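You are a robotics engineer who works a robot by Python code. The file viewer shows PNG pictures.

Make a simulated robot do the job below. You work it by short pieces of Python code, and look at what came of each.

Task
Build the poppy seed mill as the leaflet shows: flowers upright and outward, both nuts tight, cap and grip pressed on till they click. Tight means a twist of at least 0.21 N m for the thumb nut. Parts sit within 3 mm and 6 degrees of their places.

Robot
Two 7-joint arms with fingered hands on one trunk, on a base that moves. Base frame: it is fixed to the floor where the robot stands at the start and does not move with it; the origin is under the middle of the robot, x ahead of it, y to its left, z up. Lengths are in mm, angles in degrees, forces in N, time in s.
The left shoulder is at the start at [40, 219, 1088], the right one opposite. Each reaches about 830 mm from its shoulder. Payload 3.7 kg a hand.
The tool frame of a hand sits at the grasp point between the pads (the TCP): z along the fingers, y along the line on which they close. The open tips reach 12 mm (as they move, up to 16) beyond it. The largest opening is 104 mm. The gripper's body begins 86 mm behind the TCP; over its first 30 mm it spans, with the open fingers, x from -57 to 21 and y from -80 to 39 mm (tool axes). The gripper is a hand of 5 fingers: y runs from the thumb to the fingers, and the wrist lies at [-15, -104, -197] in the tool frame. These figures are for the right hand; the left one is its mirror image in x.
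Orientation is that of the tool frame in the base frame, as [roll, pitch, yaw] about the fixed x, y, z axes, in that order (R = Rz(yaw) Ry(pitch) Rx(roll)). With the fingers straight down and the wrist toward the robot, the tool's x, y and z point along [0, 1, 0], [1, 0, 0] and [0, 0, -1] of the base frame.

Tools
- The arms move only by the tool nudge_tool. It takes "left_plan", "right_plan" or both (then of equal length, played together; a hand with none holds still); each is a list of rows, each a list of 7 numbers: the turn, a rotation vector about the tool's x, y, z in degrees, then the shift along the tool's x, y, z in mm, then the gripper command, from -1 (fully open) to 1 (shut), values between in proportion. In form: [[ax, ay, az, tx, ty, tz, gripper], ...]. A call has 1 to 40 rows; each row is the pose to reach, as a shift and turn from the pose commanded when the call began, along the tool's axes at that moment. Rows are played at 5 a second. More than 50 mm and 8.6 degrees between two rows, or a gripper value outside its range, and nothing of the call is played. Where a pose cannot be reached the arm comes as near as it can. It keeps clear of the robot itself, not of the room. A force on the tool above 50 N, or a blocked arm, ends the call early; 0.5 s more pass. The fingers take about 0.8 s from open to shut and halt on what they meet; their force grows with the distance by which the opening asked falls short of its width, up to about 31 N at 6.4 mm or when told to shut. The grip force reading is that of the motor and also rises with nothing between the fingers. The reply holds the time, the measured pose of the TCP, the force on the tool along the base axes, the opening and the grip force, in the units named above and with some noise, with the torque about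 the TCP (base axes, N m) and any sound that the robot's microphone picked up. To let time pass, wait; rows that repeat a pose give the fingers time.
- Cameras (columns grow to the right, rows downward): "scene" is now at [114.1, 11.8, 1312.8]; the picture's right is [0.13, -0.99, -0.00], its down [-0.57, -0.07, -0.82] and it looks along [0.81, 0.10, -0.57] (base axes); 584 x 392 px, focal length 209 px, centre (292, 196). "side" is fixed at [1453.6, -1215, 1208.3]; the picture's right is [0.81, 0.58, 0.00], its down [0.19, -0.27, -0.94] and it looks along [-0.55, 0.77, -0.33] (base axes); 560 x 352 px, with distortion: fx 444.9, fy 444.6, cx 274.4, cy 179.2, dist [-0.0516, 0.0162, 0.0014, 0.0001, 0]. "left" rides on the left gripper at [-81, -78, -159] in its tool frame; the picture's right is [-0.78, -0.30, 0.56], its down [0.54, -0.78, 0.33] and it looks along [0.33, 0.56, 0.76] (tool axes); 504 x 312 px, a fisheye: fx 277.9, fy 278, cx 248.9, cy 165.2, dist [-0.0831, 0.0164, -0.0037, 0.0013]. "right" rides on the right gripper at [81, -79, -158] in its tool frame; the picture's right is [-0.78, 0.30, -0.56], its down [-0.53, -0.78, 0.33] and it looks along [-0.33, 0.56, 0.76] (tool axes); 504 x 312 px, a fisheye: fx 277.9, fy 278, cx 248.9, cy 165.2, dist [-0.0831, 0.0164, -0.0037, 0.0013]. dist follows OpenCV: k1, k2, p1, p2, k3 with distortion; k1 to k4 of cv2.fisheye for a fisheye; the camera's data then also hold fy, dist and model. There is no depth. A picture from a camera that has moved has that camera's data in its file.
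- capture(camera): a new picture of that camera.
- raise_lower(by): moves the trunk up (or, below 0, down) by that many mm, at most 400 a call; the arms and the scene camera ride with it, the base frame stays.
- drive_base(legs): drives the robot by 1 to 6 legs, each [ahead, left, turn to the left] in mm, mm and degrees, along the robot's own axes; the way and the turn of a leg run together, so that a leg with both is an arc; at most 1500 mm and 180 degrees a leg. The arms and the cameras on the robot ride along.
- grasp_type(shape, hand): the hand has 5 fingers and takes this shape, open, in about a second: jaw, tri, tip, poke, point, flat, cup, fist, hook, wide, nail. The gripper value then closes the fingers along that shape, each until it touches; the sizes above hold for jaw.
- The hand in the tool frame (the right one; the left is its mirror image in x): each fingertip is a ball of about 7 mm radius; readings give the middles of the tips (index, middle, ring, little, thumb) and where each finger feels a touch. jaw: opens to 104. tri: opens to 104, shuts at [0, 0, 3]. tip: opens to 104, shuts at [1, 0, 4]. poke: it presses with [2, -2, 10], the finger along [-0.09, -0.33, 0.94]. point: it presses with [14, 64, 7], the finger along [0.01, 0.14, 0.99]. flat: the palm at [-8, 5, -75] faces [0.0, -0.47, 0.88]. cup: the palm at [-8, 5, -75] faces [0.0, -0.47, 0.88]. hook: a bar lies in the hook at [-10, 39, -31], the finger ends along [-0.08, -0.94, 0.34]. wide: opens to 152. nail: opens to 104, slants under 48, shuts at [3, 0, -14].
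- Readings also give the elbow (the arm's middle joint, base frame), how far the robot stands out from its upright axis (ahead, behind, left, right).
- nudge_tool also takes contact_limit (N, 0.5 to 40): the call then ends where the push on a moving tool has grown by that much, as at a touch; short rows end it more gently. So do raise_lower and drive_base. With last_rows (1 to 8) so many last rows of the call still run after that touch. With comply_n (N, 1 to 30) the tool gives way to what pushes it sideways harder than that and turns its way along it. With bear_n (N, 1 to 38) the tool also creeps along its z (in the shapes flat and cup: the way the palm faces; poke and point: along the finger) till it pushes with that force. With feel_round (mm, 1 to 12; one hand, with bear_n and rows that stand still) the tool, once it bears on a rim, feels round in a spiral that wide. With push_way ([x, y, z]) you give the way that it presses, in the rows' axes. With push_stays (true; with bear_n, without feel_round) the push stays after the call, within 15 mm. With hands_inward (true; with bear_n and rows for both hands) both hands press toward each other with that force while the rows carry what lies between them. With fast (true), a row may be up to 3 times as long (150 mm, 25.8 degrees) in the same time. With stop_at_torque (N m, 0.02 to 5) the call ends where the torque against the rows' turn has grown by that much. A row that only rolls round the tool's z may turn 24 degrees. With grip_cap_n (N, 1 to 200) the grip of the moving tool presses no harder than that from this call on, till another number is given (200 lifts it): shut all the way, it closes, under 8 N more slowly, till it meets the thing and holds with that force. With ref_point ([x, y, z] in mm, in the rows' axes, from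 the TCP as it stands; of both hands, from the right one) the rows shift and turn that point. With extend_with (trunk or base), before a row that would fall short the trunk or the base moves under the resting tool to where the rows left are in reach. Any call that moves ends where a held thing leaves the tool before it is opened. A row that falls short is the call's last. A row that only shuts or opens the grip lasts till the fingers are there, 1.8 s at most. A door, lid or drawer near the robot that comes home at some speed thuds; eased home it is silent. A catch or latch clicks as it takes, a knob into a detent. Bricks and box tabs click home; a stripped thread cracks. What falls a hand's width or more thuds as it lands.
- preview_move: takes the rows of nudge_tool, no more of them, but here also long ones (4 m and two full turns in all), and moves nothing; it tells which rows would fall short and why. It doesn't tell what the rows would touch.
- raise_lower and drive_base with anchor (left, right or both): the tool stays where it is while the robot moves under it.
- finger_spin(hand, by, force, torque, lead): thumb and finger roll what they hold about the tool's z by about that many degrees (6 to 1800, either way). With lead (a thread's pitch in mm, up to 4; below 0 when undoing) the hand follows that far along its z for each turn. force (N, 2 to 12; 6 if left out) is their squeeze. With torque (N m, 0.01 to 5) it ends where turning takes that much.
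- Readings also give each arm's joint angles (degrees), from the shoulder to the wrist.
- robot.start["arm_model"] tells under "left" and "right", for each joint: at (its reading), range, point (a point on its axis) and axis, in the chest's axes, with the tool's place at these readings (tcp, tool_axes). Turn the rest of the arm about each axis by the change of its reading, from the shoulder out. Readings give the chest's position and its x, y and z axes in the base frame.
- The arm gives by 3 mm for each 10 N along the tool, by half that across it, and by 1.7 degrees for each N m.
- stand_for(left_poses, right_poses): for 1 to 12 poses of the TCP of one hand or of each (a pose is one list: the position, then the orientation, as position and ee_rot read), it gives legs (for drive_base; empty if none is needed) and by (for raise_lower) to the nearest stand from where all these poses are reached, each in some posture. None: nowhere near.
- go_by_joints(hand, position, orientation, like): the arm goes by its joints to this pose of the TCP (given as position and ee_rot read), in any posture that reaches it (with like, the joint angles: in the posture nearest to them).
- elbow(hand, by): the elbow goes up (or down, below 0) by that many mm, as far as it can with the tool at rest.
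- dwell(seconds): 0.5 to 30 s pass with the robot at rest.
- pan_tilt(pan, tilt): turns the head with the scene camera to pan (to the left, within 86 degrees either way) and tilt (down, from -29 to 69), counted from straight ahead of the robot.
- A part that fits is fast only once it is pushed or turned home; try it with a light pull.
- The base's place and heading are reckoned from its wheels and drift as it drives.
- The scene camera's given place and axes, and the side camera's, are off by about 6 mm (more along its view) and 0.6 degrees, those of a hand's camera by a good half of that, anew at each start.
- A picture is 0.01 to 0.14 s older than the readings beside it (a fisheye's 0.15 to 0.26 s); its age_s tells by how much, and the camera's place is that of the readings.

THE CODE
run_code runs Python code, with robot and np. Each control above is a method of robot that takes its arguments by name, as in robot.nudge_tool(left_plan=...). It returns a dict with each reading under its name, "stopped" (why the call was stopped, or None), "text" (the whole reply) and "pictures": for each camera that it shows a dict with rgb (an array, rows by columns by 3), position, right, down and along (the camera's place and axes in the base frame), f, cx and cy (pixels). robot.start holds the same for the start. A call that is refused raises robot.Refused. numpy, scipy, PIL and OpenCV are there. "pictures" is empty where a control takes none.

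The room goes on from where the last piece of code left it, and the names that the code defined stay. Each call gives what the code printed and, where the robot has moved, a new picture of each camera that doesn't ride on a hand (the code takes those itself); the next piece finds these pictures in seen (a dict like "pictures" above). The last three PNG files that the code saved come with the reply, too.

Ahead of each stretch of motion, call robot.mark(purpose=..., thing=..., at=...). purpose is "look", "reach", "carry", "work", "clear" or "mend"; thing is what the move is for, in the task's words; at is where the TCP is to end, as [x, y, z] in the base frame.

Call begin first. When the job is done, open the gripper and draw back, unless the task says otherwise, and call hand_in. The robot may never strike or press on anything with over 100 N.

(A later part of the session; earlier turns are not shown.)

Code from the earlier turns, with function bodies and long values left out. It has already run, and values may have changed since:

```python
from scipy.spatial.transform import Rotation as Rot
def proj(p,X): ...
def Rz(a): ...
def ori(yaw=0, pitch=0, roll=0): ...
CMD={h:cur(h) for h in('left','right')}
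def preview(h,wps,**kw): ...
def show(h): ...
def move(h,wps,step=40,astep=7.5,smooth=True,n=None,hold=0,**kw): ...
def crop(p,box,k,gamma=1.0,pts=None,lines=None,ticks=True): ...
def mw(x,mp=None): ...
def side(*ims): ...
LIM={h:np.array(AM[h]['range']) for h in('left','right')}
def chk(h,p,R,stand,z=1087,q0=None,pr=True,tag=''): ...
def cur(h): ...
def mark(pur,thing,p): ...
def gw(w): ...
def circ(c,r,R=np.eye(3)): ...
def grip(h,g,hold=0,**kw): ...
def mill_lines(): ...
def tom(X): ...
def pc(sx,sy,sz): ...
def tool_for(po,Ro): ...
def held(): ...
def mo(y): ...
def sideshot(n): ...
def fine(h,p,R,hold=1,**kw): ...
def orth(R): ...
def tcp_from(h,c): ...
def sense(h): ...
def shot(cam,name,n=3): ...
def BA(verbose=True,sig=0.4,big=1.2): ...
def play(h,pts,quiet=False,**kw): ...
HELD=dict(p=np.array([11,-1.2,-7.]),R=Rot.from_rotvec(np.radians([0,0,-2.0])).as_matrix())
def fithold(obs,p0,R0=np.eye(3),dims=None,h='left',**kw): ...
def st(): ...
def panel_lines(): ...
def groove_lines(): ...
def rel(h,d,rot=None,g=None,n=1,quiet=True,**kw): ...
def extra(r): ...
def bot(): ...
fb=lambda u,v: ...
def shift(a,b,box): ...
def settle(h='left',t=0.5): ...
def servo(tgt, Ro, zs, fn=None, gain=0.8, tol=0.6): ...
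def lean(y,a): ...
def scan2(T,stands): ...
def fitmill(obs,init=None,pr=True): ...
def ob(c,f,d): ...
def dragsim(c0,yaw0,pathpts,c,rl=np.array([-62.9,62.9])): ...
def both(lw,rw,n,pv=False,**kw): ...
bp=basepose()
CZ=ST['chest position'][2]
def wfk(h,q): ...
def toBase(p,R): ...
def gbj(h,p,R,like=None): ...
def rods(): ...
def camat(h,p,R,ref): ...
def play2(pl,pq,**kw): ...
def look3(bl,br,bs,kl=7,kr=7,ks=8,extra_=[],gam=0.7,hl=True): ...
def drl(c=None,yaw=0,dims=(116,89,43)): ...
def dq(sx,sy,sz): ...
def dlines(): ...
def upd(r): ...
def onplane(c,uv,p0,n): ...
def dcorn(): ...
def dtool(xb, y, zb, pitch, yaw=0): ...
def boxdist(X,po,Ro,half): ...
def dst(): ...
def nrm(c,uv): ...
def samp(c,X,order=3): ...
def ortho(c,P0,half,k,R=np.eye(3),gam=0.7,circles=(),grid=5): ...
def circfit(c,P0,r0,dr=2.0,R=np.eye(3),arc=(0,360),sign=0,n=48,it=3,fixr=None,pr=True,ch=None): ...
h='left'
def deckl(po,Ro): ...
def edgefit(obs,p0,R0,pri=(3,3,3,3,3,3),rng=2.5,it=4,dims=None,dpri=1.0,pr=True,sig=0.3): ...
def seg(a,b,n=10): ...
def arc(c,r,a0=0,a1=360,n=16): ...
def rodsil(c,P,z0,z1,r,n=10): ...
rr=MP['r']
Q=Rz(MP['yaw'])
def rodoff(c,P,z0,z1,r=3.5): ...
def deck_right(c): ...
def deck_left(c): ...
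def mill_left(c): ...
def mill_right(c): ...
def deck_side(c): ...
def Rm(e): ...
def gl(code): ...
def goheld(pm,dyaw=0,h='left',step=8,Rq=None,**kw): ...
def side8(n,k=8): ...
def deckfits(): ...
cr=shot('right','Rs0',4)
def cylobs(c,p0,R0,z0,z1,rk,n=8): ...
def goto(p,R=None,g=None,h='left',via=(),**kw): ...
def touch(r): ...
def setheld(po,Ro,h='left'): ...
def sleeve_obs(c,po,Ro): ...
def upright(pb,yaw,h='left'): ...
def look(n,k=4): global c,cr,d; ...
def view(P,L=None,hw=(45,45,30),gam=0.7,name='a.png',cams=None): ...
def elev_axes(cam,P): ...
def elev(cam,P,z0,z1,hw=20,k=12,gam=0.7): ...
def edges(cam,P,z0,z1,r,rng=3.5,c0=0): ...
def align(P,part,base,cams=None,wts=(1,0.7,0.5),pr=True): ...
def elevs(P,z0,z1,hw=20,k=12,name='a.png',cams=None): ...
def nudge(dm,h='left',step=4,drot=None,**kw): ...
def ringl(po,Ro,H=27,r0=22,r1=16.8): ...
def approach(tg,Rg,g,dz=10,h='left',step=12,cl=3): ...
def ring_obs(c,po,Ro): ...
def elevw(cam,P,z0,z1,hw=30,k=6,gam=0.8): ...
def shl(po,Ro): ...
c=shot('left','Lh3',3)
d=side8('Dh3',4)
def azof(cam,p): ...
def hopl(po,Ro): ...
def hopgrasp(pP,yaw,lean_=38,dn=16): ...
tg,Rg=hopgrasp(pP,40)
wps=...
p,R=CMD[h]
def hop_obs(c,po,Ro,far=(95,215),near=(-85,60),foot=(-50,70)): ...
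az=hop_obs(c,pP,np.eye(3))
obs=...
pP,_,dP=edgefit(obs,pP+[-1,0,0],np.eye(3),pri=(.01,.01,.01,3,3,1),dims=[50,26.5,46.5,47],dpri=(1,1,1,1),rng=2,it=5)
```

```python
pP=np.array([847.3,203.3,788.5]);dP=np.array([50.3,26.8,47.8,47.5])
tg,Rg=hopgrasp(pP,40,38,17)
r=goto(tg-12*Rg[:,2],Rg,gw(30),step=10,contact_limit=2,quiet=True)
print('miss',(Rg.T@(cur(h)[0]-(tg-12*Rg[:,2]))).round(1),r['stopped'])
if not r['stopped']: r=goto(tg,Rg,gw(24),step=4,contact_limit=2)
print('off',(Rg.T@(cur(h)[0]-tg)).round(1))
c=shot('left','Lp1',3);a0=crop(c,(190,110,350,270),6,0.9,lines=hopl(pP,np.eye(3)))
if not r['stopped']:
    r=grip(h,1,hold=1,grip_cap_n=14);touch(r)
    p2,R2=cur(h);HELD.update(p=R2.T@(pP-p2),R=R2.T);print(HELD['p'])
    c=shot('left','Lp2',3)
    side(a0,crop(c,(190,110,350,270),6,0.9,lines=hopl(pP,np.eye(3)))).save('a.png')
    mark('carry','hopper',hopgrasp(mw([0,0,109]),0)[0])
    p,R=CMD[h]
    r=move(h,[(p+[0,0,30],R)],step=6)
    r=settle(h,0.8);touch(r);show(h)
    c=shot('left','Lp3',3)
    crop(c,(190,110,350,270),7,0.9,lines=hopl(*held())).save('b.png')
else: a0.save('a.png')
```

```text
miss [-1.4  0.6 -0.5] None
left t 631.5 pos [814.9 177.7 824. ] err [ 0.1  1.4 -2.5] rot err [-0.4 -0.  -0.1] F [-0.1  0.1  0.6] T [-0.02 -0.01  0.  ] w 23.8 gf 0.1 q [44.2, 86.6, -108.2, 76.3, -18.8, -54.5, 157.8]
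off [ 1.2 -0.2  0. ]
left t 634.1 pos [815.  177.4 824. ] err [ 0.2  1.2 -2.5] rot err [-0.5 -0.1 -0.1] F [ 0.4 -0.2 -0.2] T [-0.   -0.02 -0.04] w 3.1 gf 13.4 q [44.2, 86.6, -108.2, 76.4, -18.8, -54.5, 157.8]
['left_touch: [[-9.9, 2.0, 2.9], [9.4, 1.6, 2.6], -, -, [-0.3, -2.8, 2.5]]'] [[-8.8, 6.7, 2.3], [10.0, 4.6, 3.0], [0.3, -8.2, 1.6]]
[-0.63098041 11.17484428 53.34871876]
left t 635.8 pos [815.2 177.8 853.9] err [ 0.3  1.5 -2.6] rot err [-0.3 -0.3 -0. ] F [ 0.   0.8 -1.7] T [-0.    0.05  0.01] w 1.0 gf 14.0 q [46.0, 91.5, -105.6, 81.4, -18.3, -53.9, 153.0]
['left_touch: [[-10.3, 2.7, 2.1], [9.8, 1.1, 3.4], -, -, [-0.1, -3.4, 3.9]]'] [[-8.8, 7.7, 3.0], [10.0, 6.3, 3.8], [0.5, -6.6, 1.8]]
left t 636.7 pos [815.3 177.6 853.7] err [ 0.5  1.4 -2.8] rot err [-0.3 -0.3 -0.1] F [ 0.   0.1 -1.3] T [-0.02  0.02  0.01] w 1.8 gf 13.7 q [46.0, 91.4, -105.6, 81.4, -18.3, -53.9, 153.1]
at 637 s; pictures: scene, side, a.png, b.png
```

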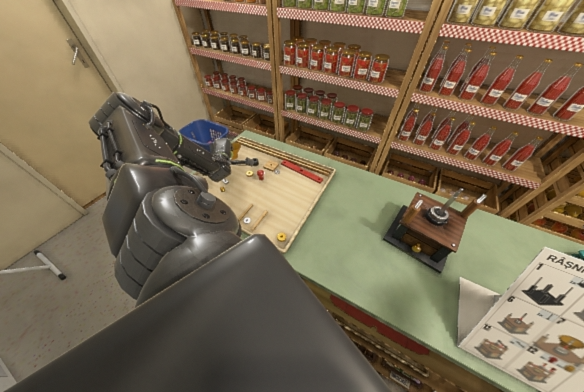

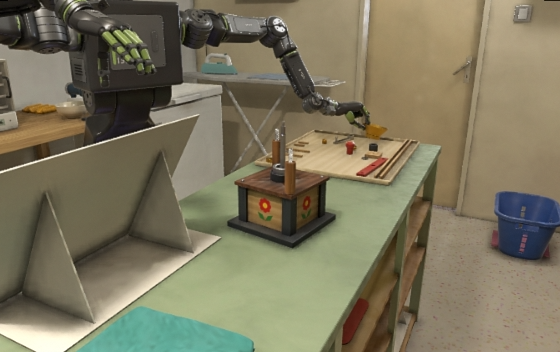

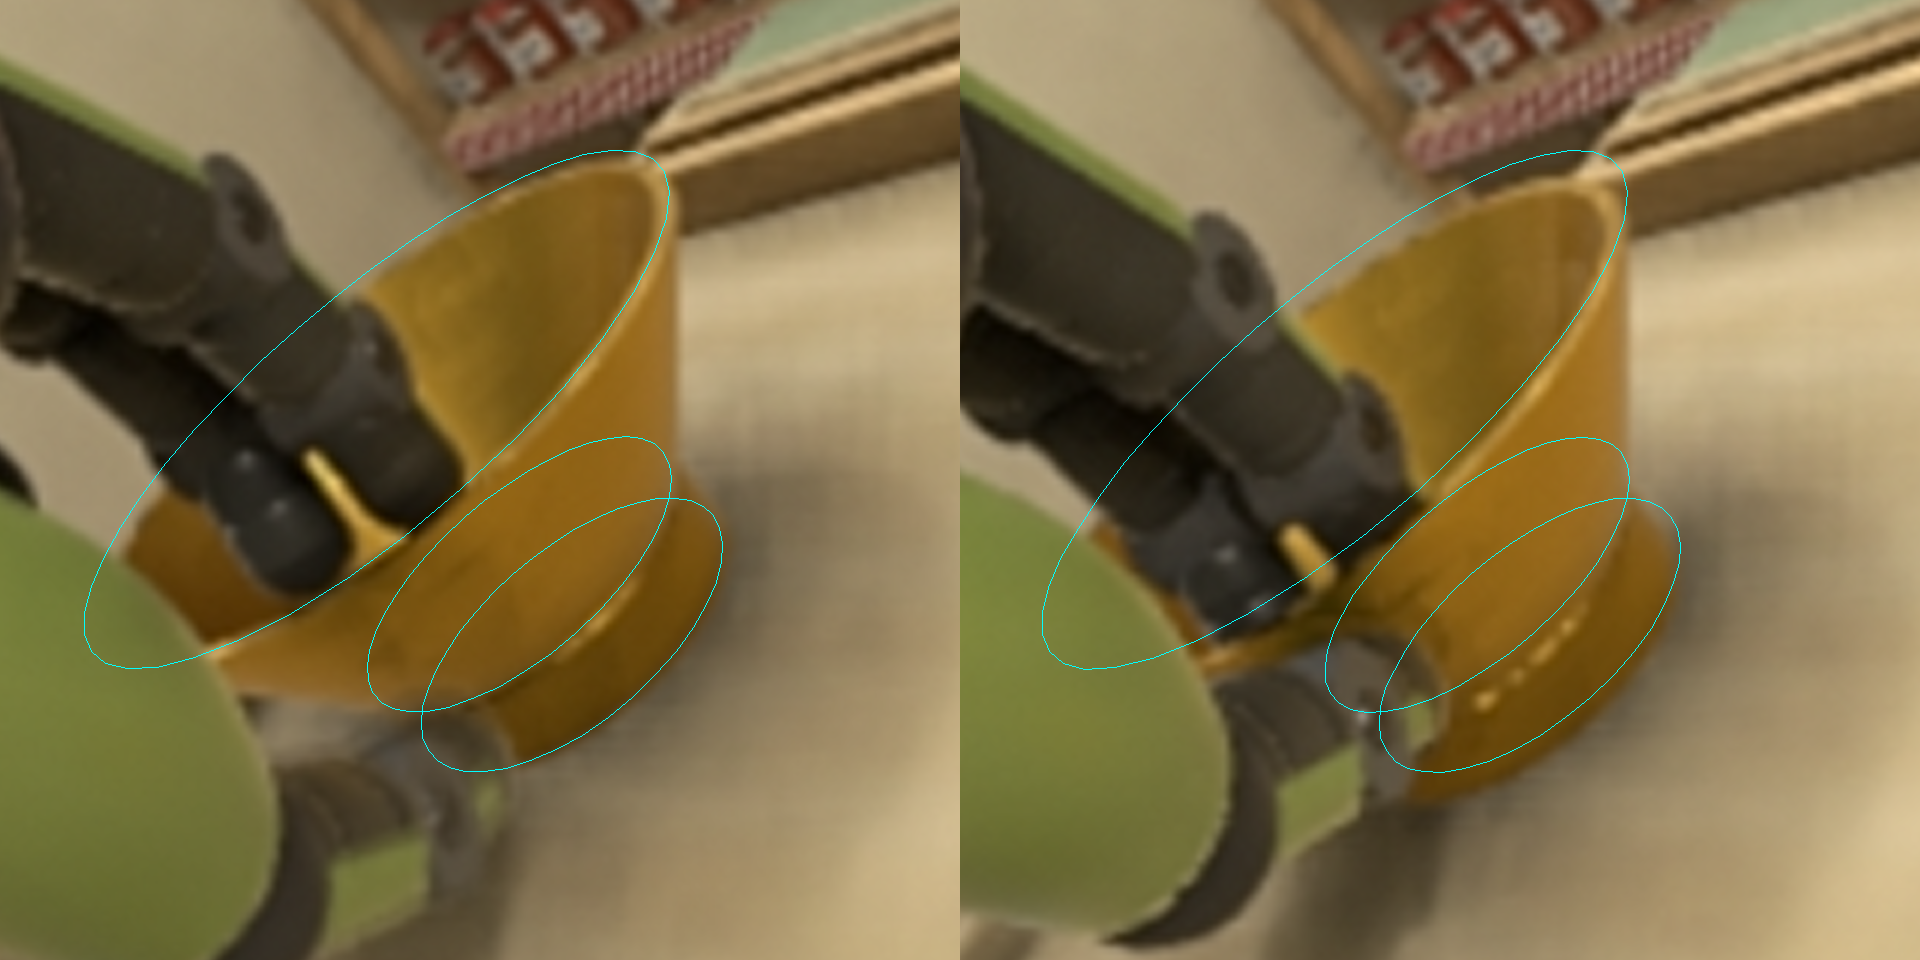

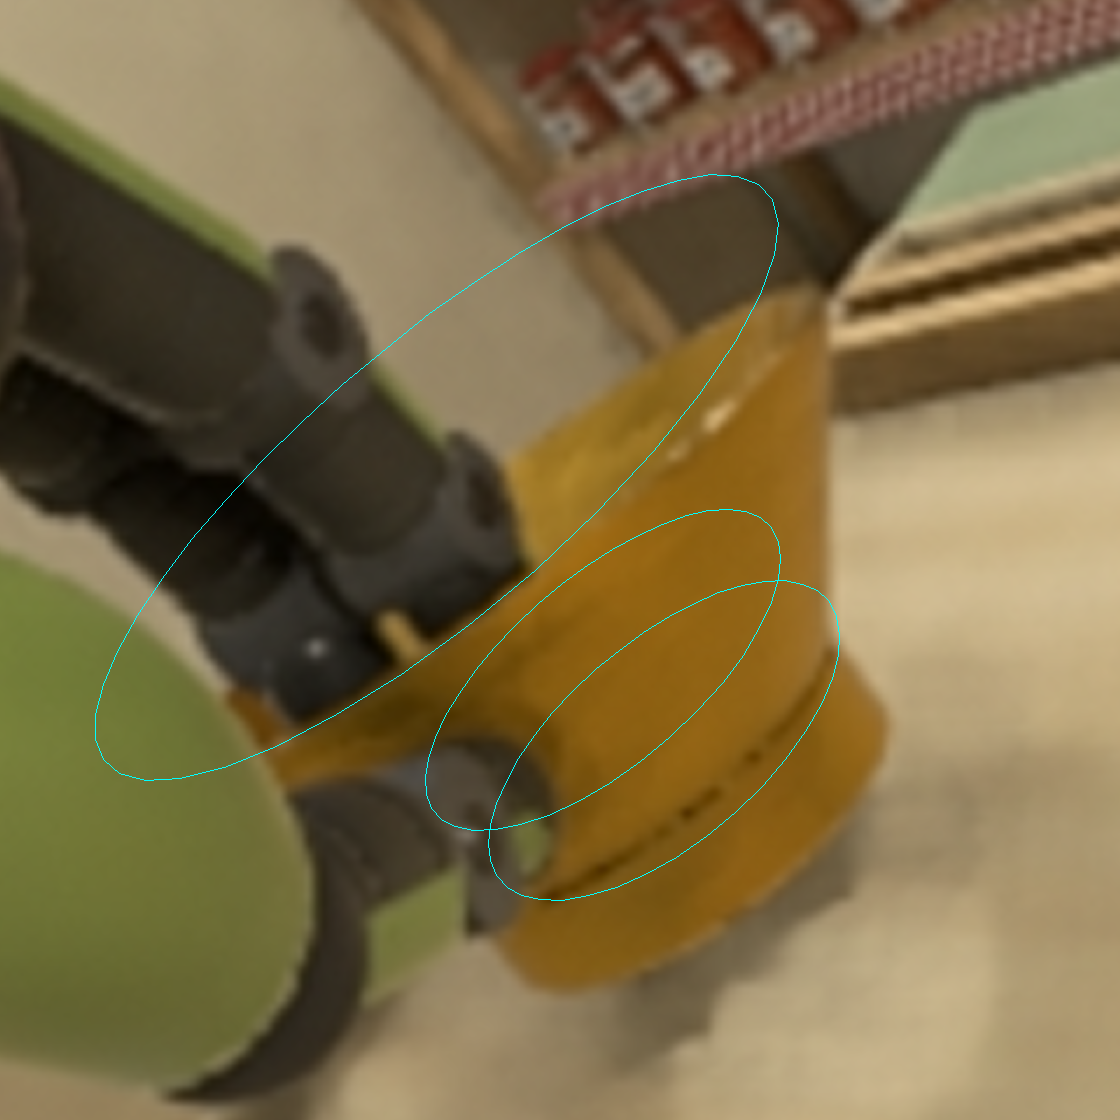

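```python
def hop_curves(c,po,Ro):
    v=Ro.T@(c['position']-po);az=np.degrees(np.arctan2(v[1],v[0]))
    return az
def sag(po,Ro,a_,roll=0):
    p,R=cur(h);piv=p+R@[0,0,3];T=R@Rot.from_rotvec(np.radians([a_,roll,0])).as_matrix()@R.T
    return piv+T@(po-piv),T@Ro
def hopgen(po,Ro,c):
    """silhouette generator on the camera's right side"""
    v=Ro.T@(c['position']-po);az=np.arctan2(v[1],v[0]);k=(50.3-26.8)/(47.8-12.5);apex=12.5-26.8/k
    cs=k*(v[2]-apex)/np.hypot(v[0],v[1]);a_=az+np.arccos(np.clip(cs,-1,1))
    return seg([28.5*np.cos(a_),28.5*np.sin(a_),15],[48*np.cos(a_),48*np.sin(a_),44.3],10),np.degrees(az)
po,Ro=held();ims=[]
for a_ in(-14,-18,-22):
    p1,R1=sag(po,Ro,a_);ims.append(crop(c,(210,130,340,265),4.9,0.9,lines=hopl(p1,R1)))
side(*ims).save('a.png')
c3=c
r=settle(h,2.0);c=shot('left','Lp4',3);touch(r)
side(crop(c3,(210,130,340,265),6,0.9),crop(c,(210,130,340,265),6,0.9)).save('b.png')
```

```text
['left_touch: [[-10.2, 2.2, 1.6], [9.2, 1.4, 3.2], -, -, [-0.5, -2.8, 3.5]]'] [[-8.8, 7.7, 3.0], [8.1, 6.1, 3.7], [0.2, -7.9, 2.4]]
at 641 s; pictures: scene, side, a.png, b.png
```

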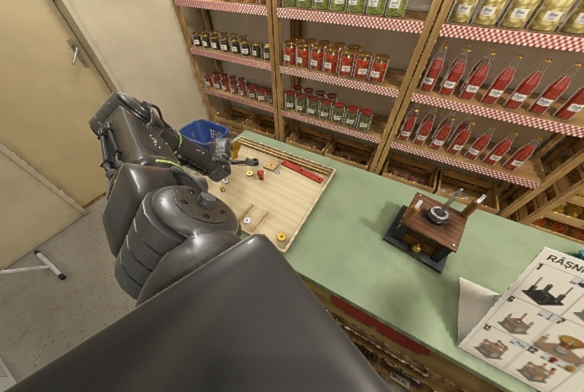

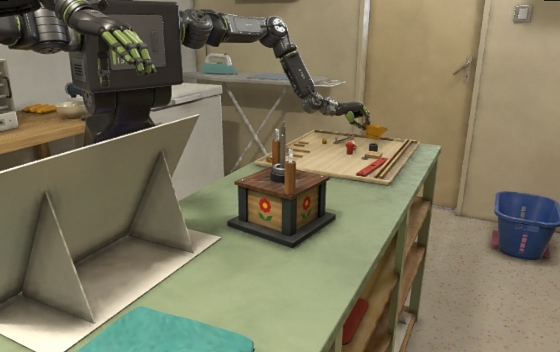

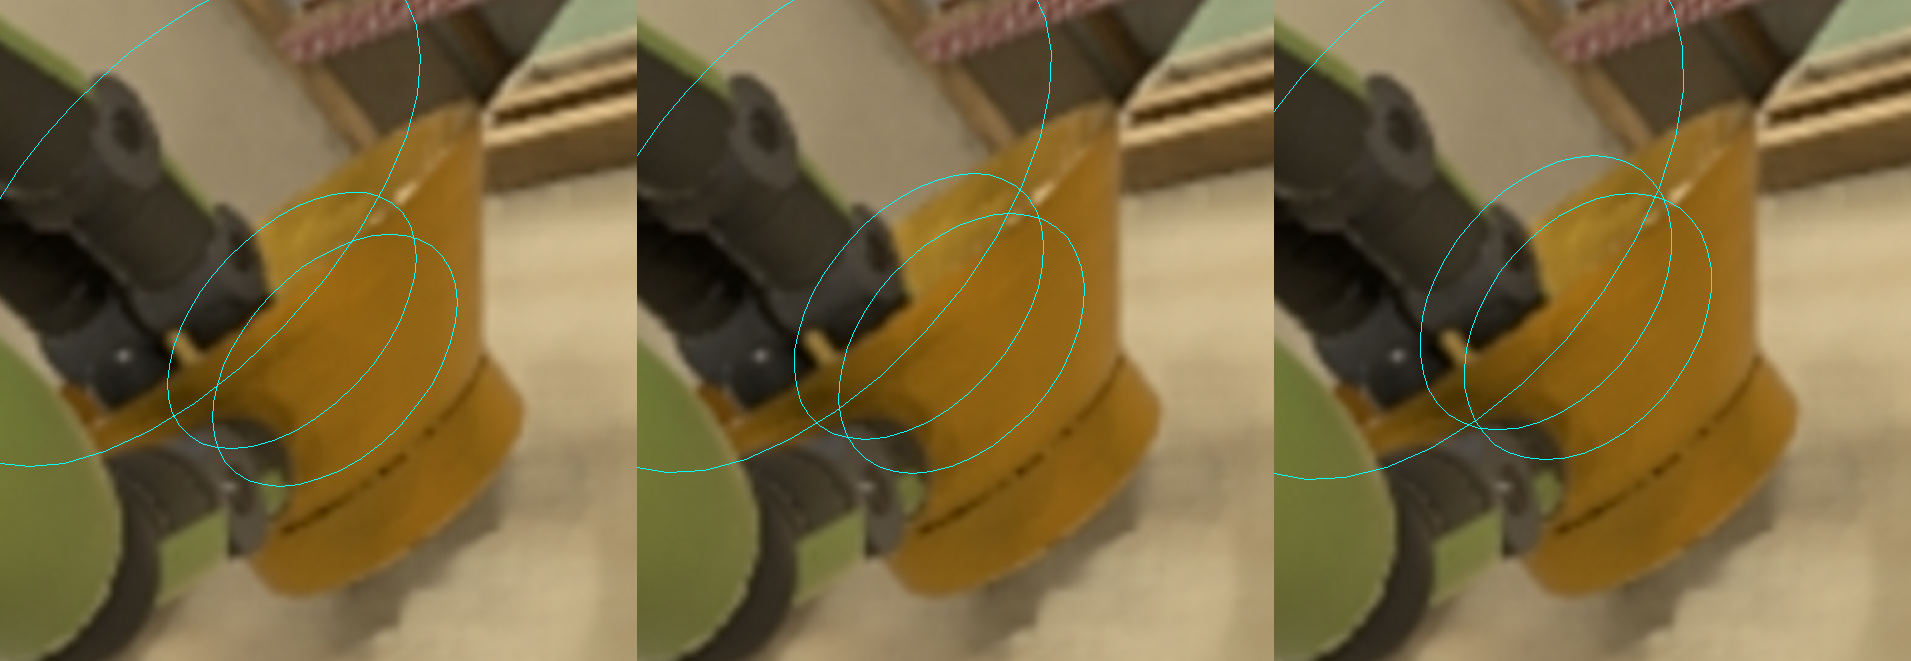

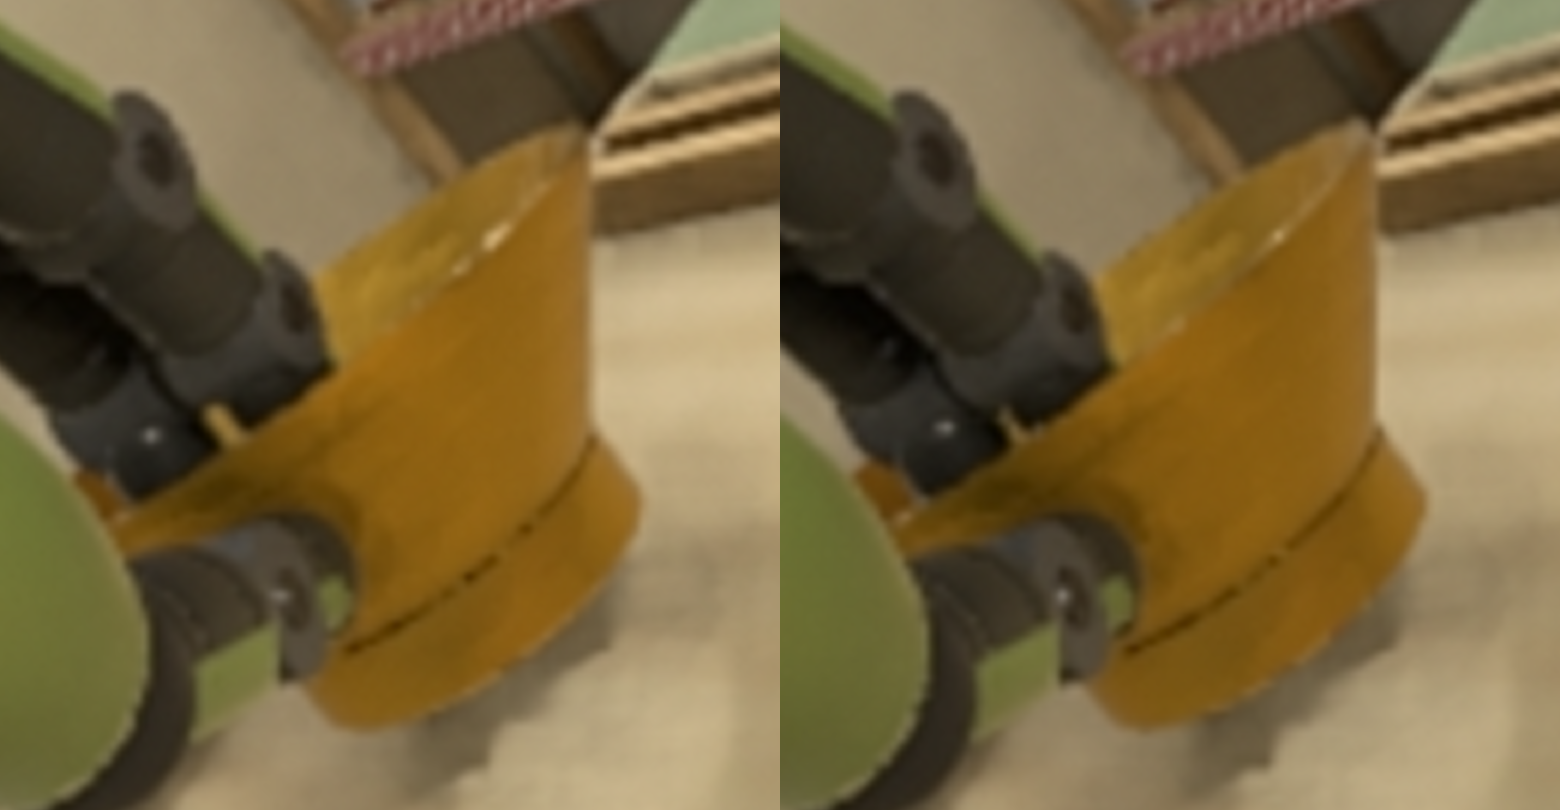

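```python
def hop_fit(c,p1,R1,rng=3,pri=(5,5,.01,3,3,3),pr=True):
    for k in range(2):
        g,az=hopgen(p1,R1,c)
        obs=[(c,g),(c,arc([0,0,0],26.8,az-70,az+75,18)),(c,arc([0,0,47.8],50.3,az+95,az+150,10)),(c,arc([0,0,12.5],26.8,az+70,az+85,2)+0),(c,arc([0,0,47.8],47.5,az-22,az+8,8))]
        obs.pop(3)
        p1,R1,_=edgefit(obs,p1,R1,pri=pri,rng=rng if k==0 else 1.5,pr=pr and k==1)
    return p1,R1
po,Ro=held();p1,R1=sag(po,Ro,18);p1=p1+cur(h)[1]@[0,-1,0]
a0=crop(c,(210,130,340,265),7,0.9,lines=hopl(p1,R1))
p1,R1=hop_fit(c,p1,R1,4)
side(a0,crop(c,(210,130,340,265),7,0.9,lines=hopl(p1,R1))).save('a.png')
print(R1[:,2],np.degrees(np.arccos(R1[2,2])),cur(h)[1].T@(p1-cur(h)[0]))
```

```text
edgefit [ 0.02  0.08  0.   -0.12 -0.15  0.16] dims [] sd [0.27 0.16 0.01 0.41 0.38 0.19] mean res [0.06, -0.05, 0.0, 0.08]
[0.16693659 0.14525899 0.9752087 ] 12.784644449430422 [-0.5321406  -4.30944113 54.44671199]
at 641 s; pictures: a.png
```

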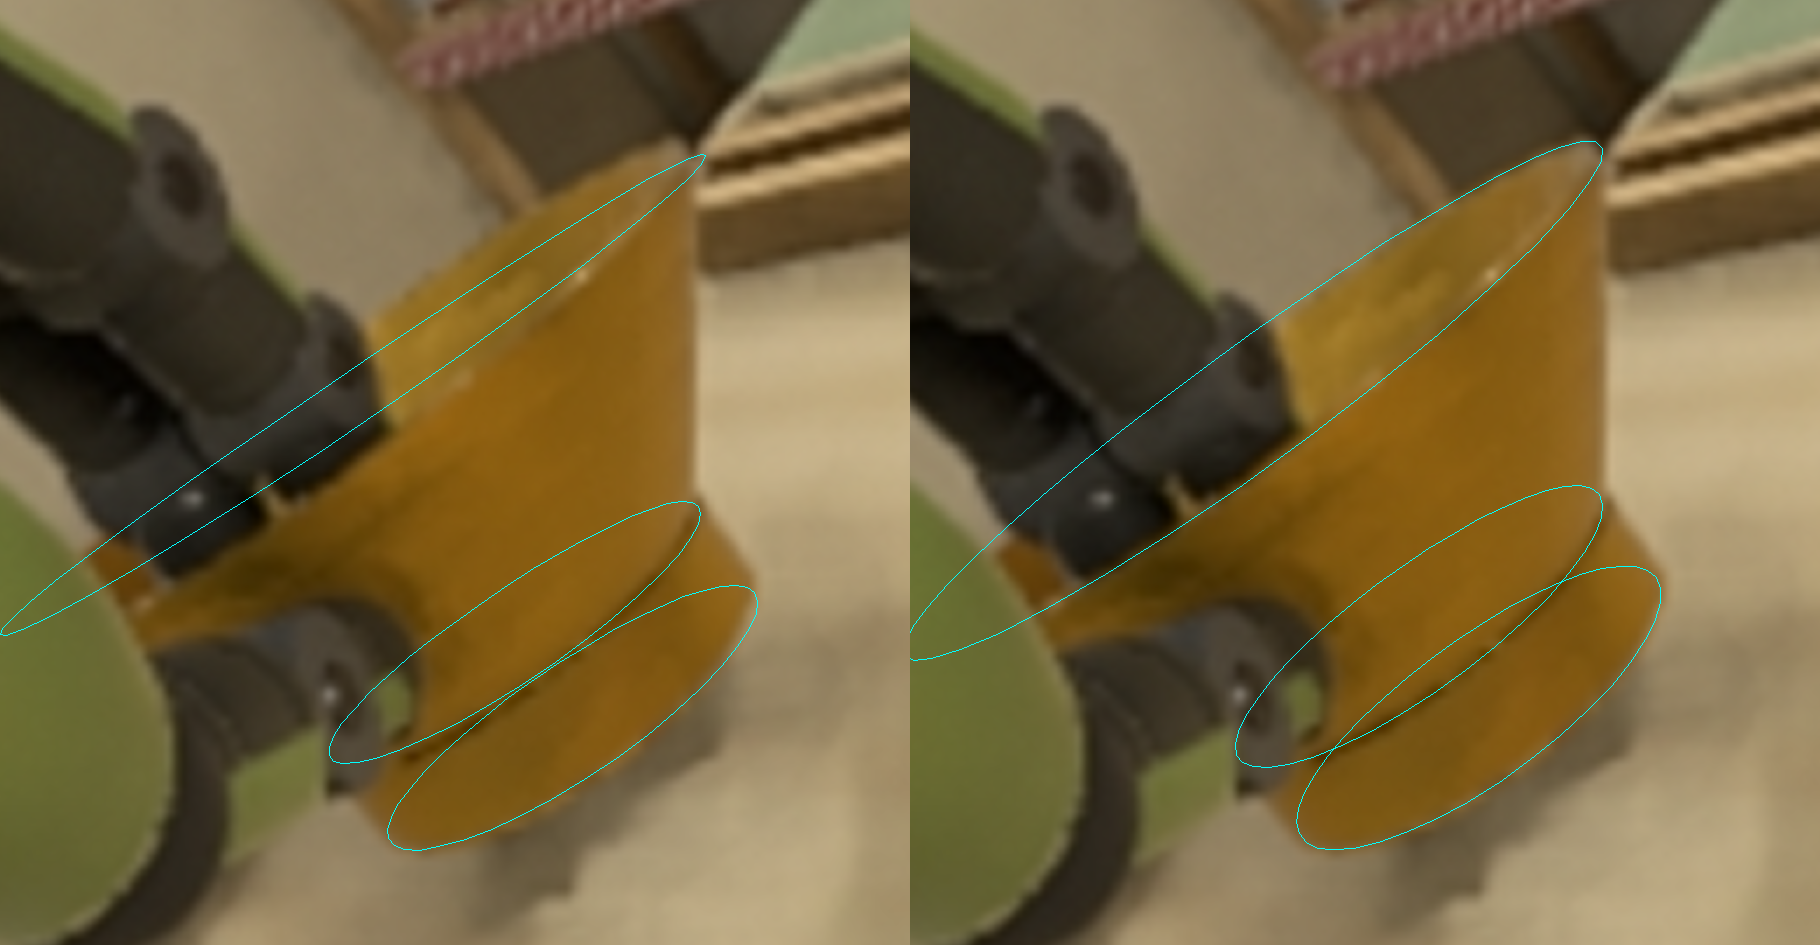

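```python
setheld(p1,R1)
def UP(pb,yaw): return upright(pb,yaw)
for y in(-10,-5,0):
    pt,Rt=UP(mw([0,0,109]),y);print(y,pt.round(),'cam',(pt+Rt@[-81,-78,-159]).round(),'wrist',(pt+Rt@[15,-104,-197]).round())
    hand=np.array([[58,yy,zz] for yy in(-10,10,30,45) for zz in(-40,-60,-86,-120)],float);X=tom(pt+hand@Rt.T)
    print('   FL rod gap',np.hypot(np.hypot(X[:,0]+rr,X[:,1]-rr),np.clip(X[:,2]-186,0,None)).min().round())
y=-4
wps=[UP([860,170,900],36),UP([890,-100,1010],18),UP([870,-400,1040],2),UP(mw([0,5,240]),y),UP(mw([0,0,225]),y),UP(mw([0,0,109]),y)]
r=preview(h,wps,step=35)
```

```text
held [-0.53 -4.31 54.45] axis in tool [ 0.006  0.773 -0.634]
-10 [ 796. -588.  943.] cam [ 612. -639.  983.] wrist [ 584. -536.  987.]
   FL rod gap 6.0
-5 [ 796. -591.  943.] cam [ 617. -658.  983.] wrist [ 579. -558.  987.]
   FL rod gap 13.0
0 [ 795. -595.  943.] cam [ 623. -677.  983.] wrist [ 577. -581.  987.]
   FL rod gap 18.0
29 rows: every row is in reach
left fingertips at the last pose, as now bent (base frame): [[894.0, -456.0, 947.0], [891.0, -437.0, 945.0], [830.0, -429.0, 981.0], [824.0, -418.0, 985.0], [882.0, -449.0, 936.0]]
at 644 s; pictures: scene, side
```

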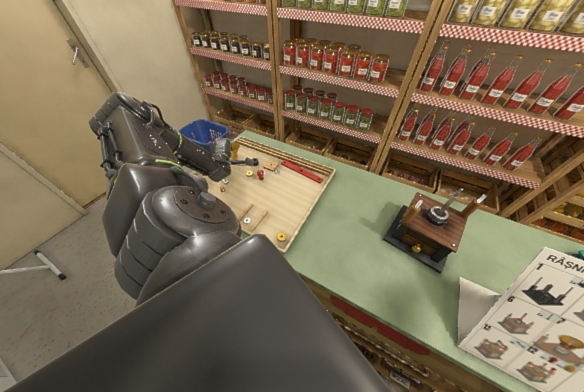

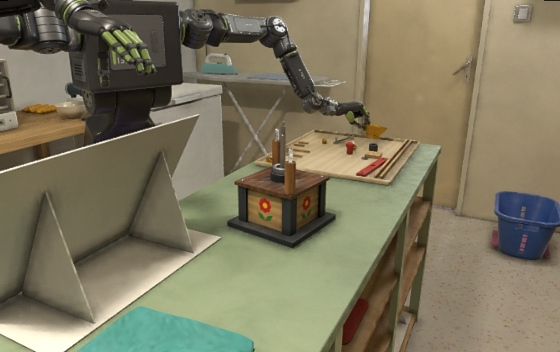

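```python
y=-2
wps=[UP([860,170,900],36),UP([890,-100,1010],18),UP([870,-400,1045],3),UP(mw([0,12,246]),y),UP(mw([0,0,238]),y)]
r=move(h,wps,step=28,astep=5)
r=settle(h,0.6);touch(r)
look('p5',3)
po,Ro=held();p1,R1=hop_fit(c,po,Ro,3);print(tom(p1),Q.T@R1[:,2])
SH=[(x,(255,255,0)) for x in shl(mw([0,0,92.5]),Q)]
view(mw([0,0,240]),hopl(p1,R1)+SH,(90,70,40))
```

```text
left t 652.7 pos [ 794.1 -593.8 1071. ] err [-1.4 -0.3 -0.7] rot err [-0.3 -0.1  0. ] F [-0.   0.4 -1.3] T [-0.    0.04  0.  ] w 1.7 gf 13.7 q [69.3, 16.6, -84.0, 105.0, -18.5, -108.0, 85.6]
['left_touch: [[-9.5, 2.5, 1.6], [10.3, 1.9, 2.8], -, -, [0.1, -3.4, 4.1]]'] [[-8.6, 5.9, 3.4], [9.8, 5.0, 3.6], [1.5, -7.8, 2.2]]
edgefit [-0.07 -0.03  0.   -0.28 -0.31  0.04] dims [] sd [0.26 0.18 0.01 0.38 0.36 0.18] mean res [0.22, -0.02, -0.03, 0.0]
[ -2.83078525   0.27445812 236.2200114 ] [ 0.01213983 -0.00464747  0.99991551]
at 654 s; pictures: scene, side, a.png
```

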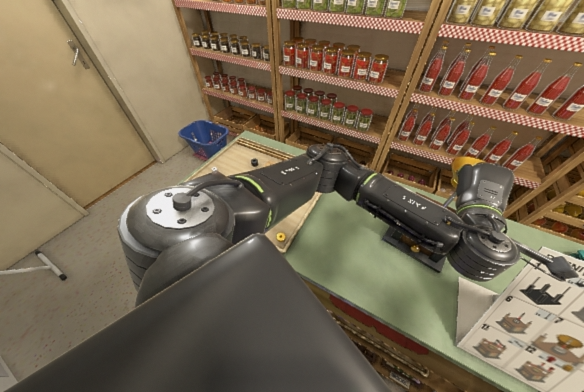

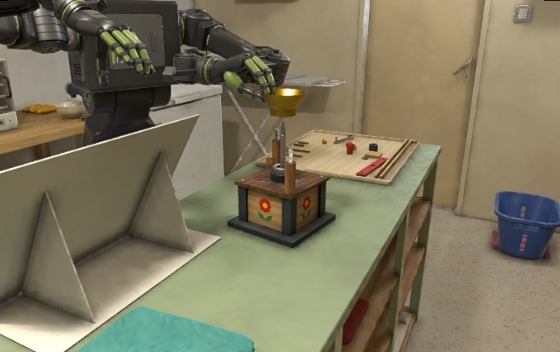

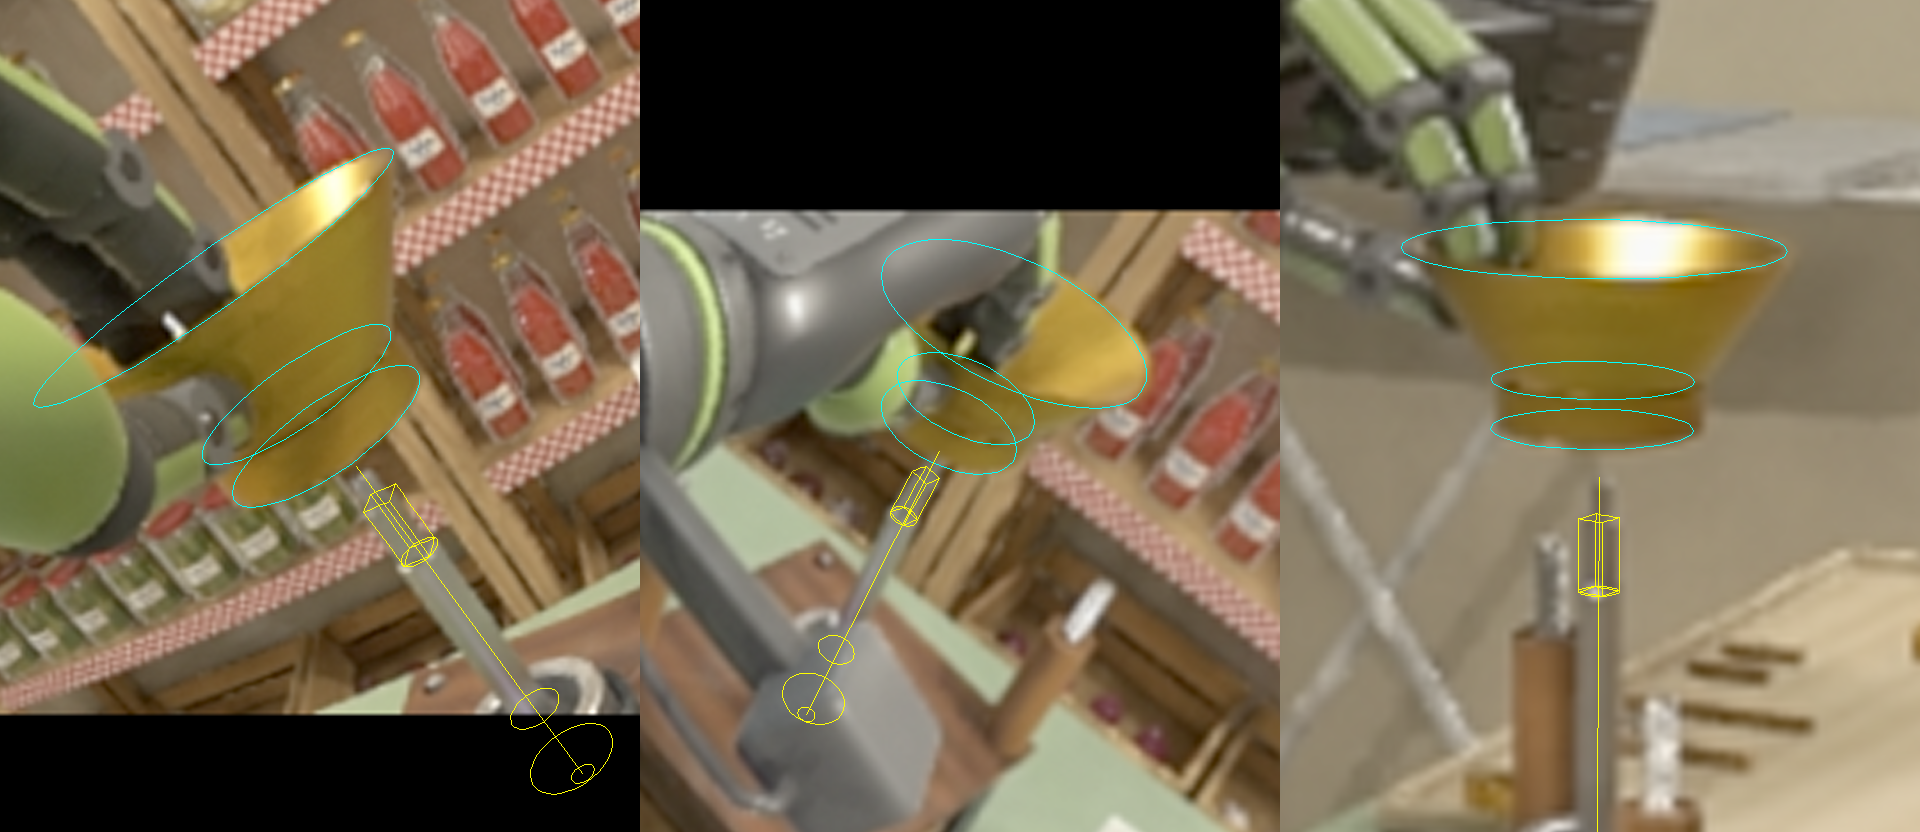

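```python
setheld(p1,R1)
pt,Rt=UP(mw([-0.5,0.3,129]),y)
r=goto(pt,Rt,step=7,contact_limit=2.5)
r=settle(h,0.5)
look('p6',3)
po,Ro=held();p1,R1=hop_fit(c,po,Ro,3);print(tom(p1),Q.T@R1[:,2])
RG=[(x,(255,255,0)) for x in ringl(mw([0,0,93.3]),np.eye(3),28.4,22.7,16.5)[1:]+ringl(mw([0,0,93.3]),np.eye(3),15.8,28,23.8)[:2]]
view(mw([0,0,135]),hopl(p1,R1)+RG,(70,50,36),name='b.png')
elevs((0,0),85,180,hw=40,k=8)
```

```text
held [ 0.46 -6.11 53.88] axis in tool [-0.005  0.782 -0.624]
left t 661.2 pos [ 798.1 -592.2  964.2] err [0.8 1.1 0.3] rot err [-0.   0.   0.3] F [-0.6  0.3 -1.9] T [-0.01  0.    0.01] w 1.7 gf 13.9 q [60.8, 16.0, -92.2, 95.5, -25.8, -102.9, 97.7]
edgefit [-2.21 -1.9   0.    4.17  1.36 -1.15] dims [] sd [0.34 0.25 0.01 0.7  0.55 0.24] mean res [0.13, 0.13, -0.09, 0.19]
[-1.34901810e-02 -3.43911093e+00  1.31992709e+02] [-0.03553156  0.0835368   0.99587103]
at 663 s; pictures: scene, side, b.png, a.png
```

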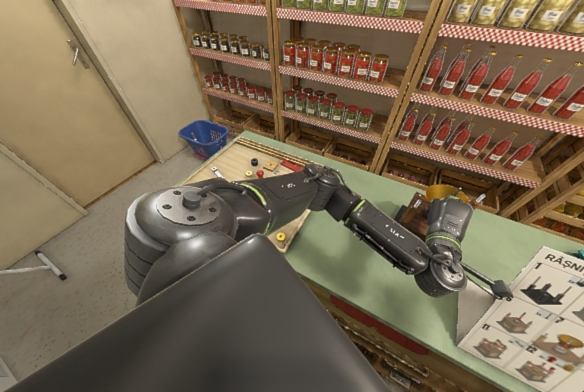

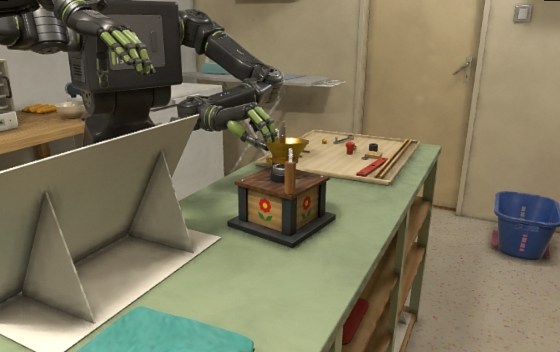

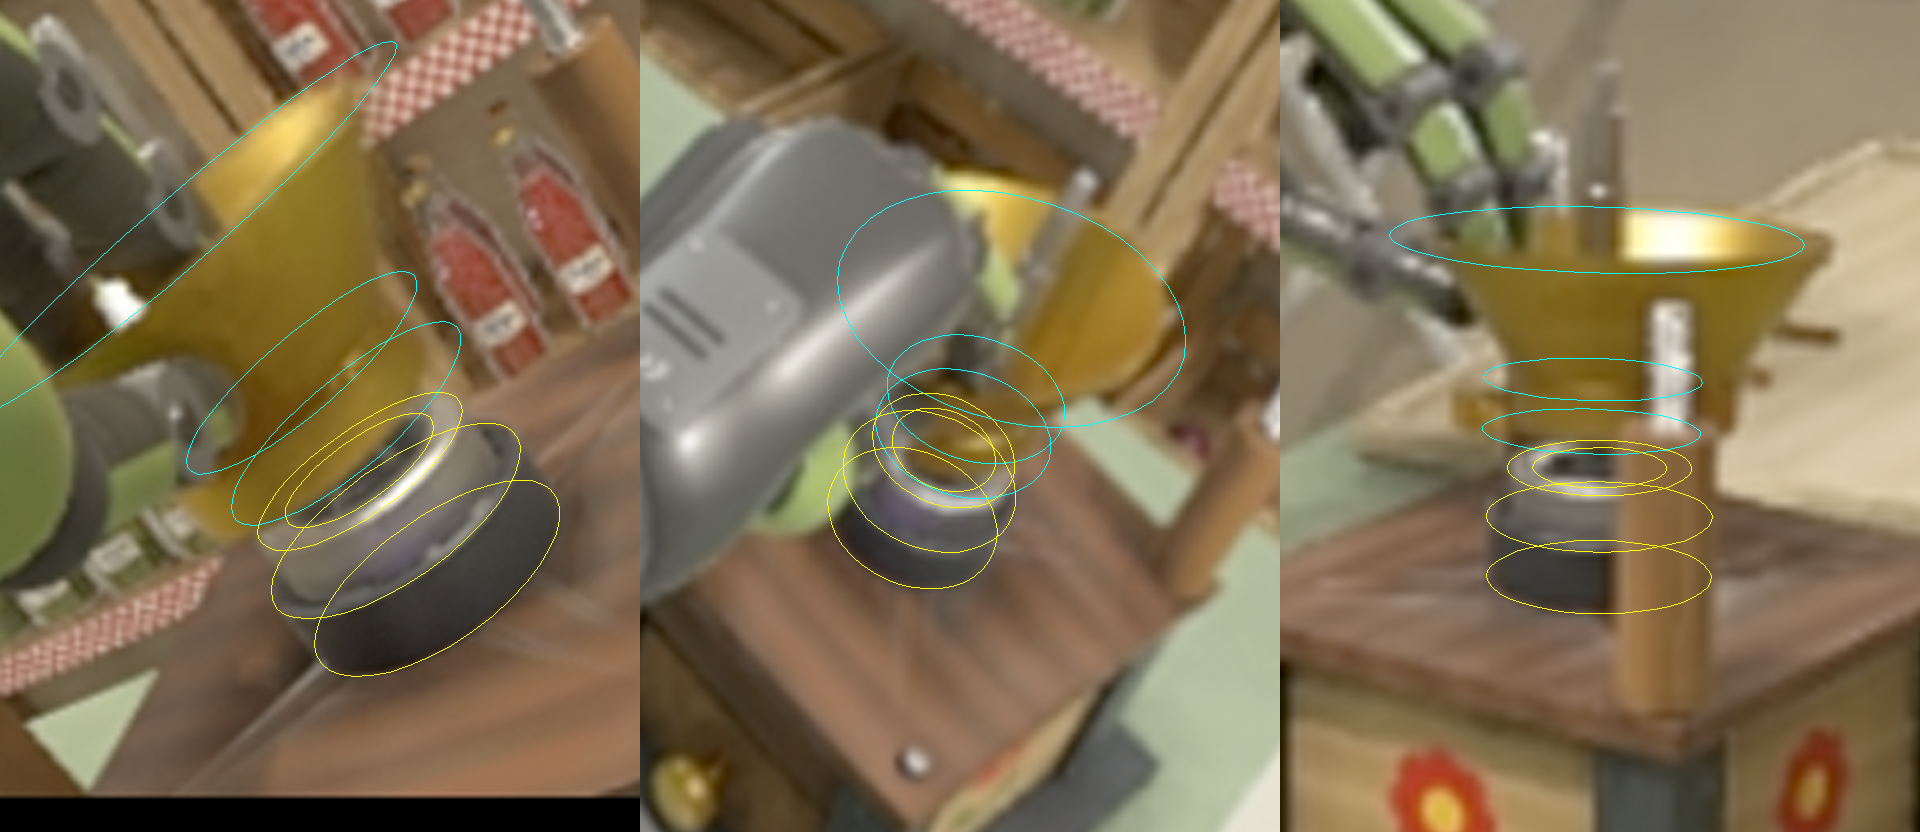

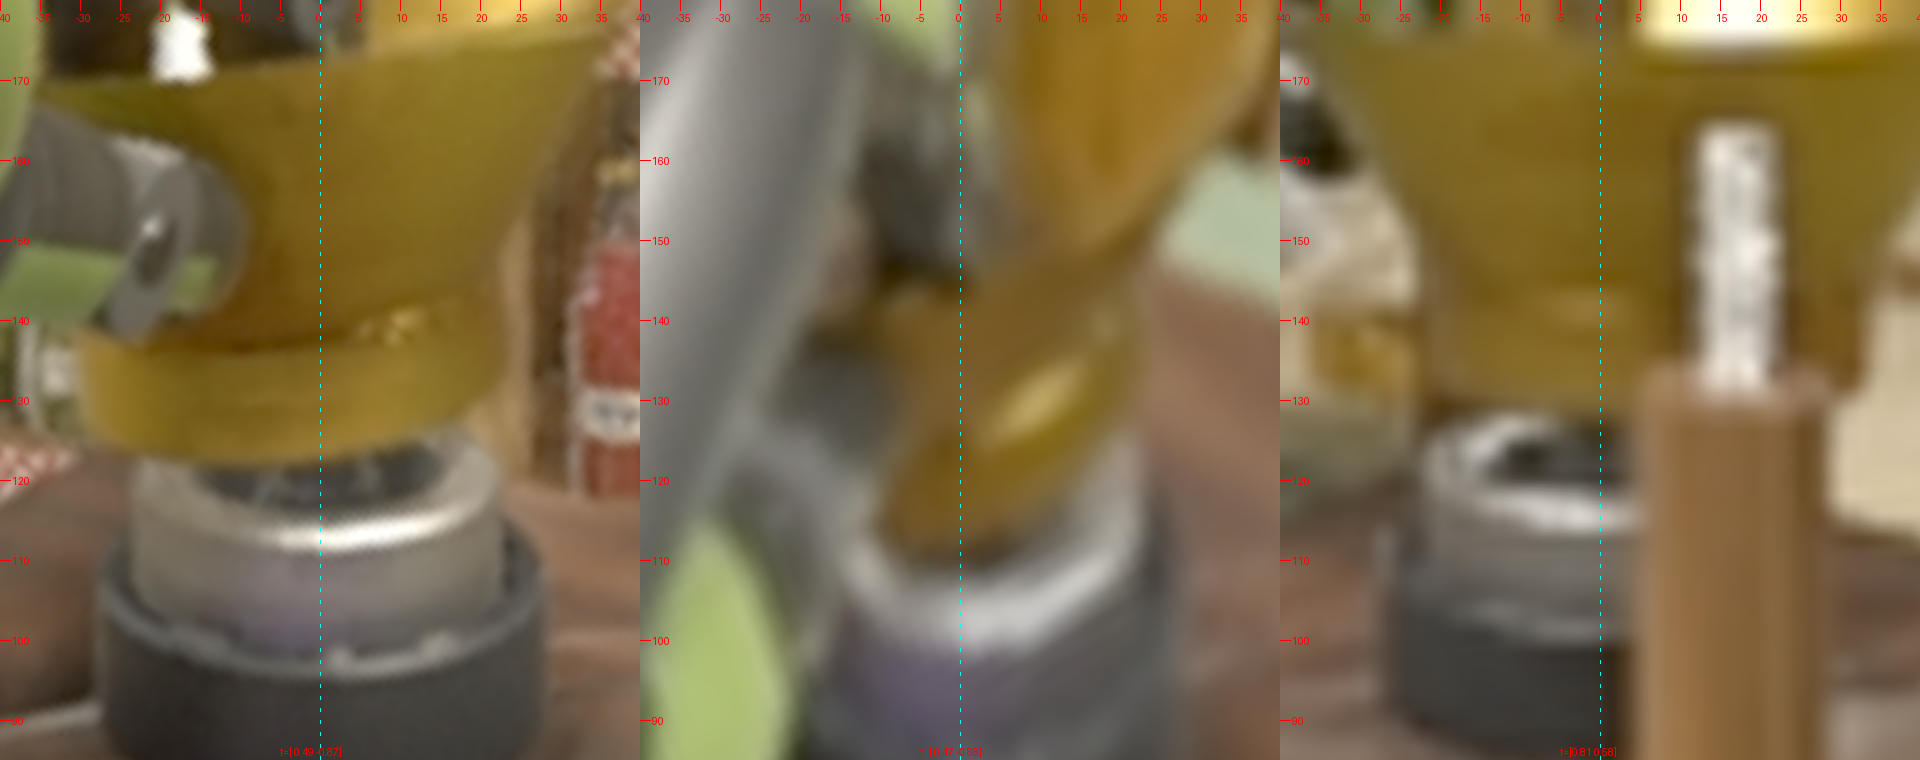

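```python
def hop_fit3(p1,R1,rng=2,pri=(5,5,.01,3,3,3),useside=True):
    for k in range(2):
        g,az=hopgen(p1,R1,c)
        obs=[(c,g),(c,arc([0,0,0],26.8,az-80,az+60,18)),(c,arc([0,0,47.8],50.3,az+100,az+150,10)),(c,arc([0,0,47.8],47.5,az-22,az+8,8)),(c,arc([0,0,12.5],26.8,az-25,az+5,6))]
        obs.pop()
        if useside:
            g2,a2=hopgen(p1,R1,d);gm=g2.copy();an=np.arctan2(g2[0,1],g2[0,0]);T=Rz(2*(a2-np.degrees(an)))
            obs+=[(d,g2),(d,(g2@T.T)[:5]),(d,arc([0,0,47.8],50.3,a2+100,a2+160,10))]
        p1,R1,_=edgefit(obs,p1,R1,pri=pri,rng=rng if k==0 else 1.3,pr=k==1)
    return p1,R1
print(tom(held()[0]),Q.T@held()[1][:,2])
p1=mw([2.9,4.8,131]);R1=Q@Rot.from_rotvec(np.radians([-2,-1,0])).as_matrix()
for us in(False,True):
    p2,R2=hop_fit3(p1,R1,3,useside=us);print(tom(p2),Q.T@R2[:,2])
view(mw([0,0,145]),hopl(p2,R2),(80,50,36),name='b.png')
```

```text
[  1.05181941   2.24388389 130.34212622] [ 0.00309915 -0.00336091  0.99998955]
edgefit [-0.24  0.05  0.    0.61  0.53 -0.33] dims [] sd [0.4  0.11 0.01 0.42 0.29 0.2 ] mean res [0.07, -0.02, -0.06, 0.09]
[  1.30885175   4.87347467 131.05353341] [-0.0449845   0.08111412  0.99568916]
edgefit [-0.08  0.14  0.    0.09  0.11 -0.14] dims [] sd [0.24 0.14 0.01 0.23 0.24 0.09] mean res [0.17, 0.1, 0.03, 0.03, 0.04, 0.24, 0.11]
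[  2.78895757   5.48616408 130.39548989] [-0.04203801  0.08916391  0.99512944]
at 663 s; pictures: b.png
```

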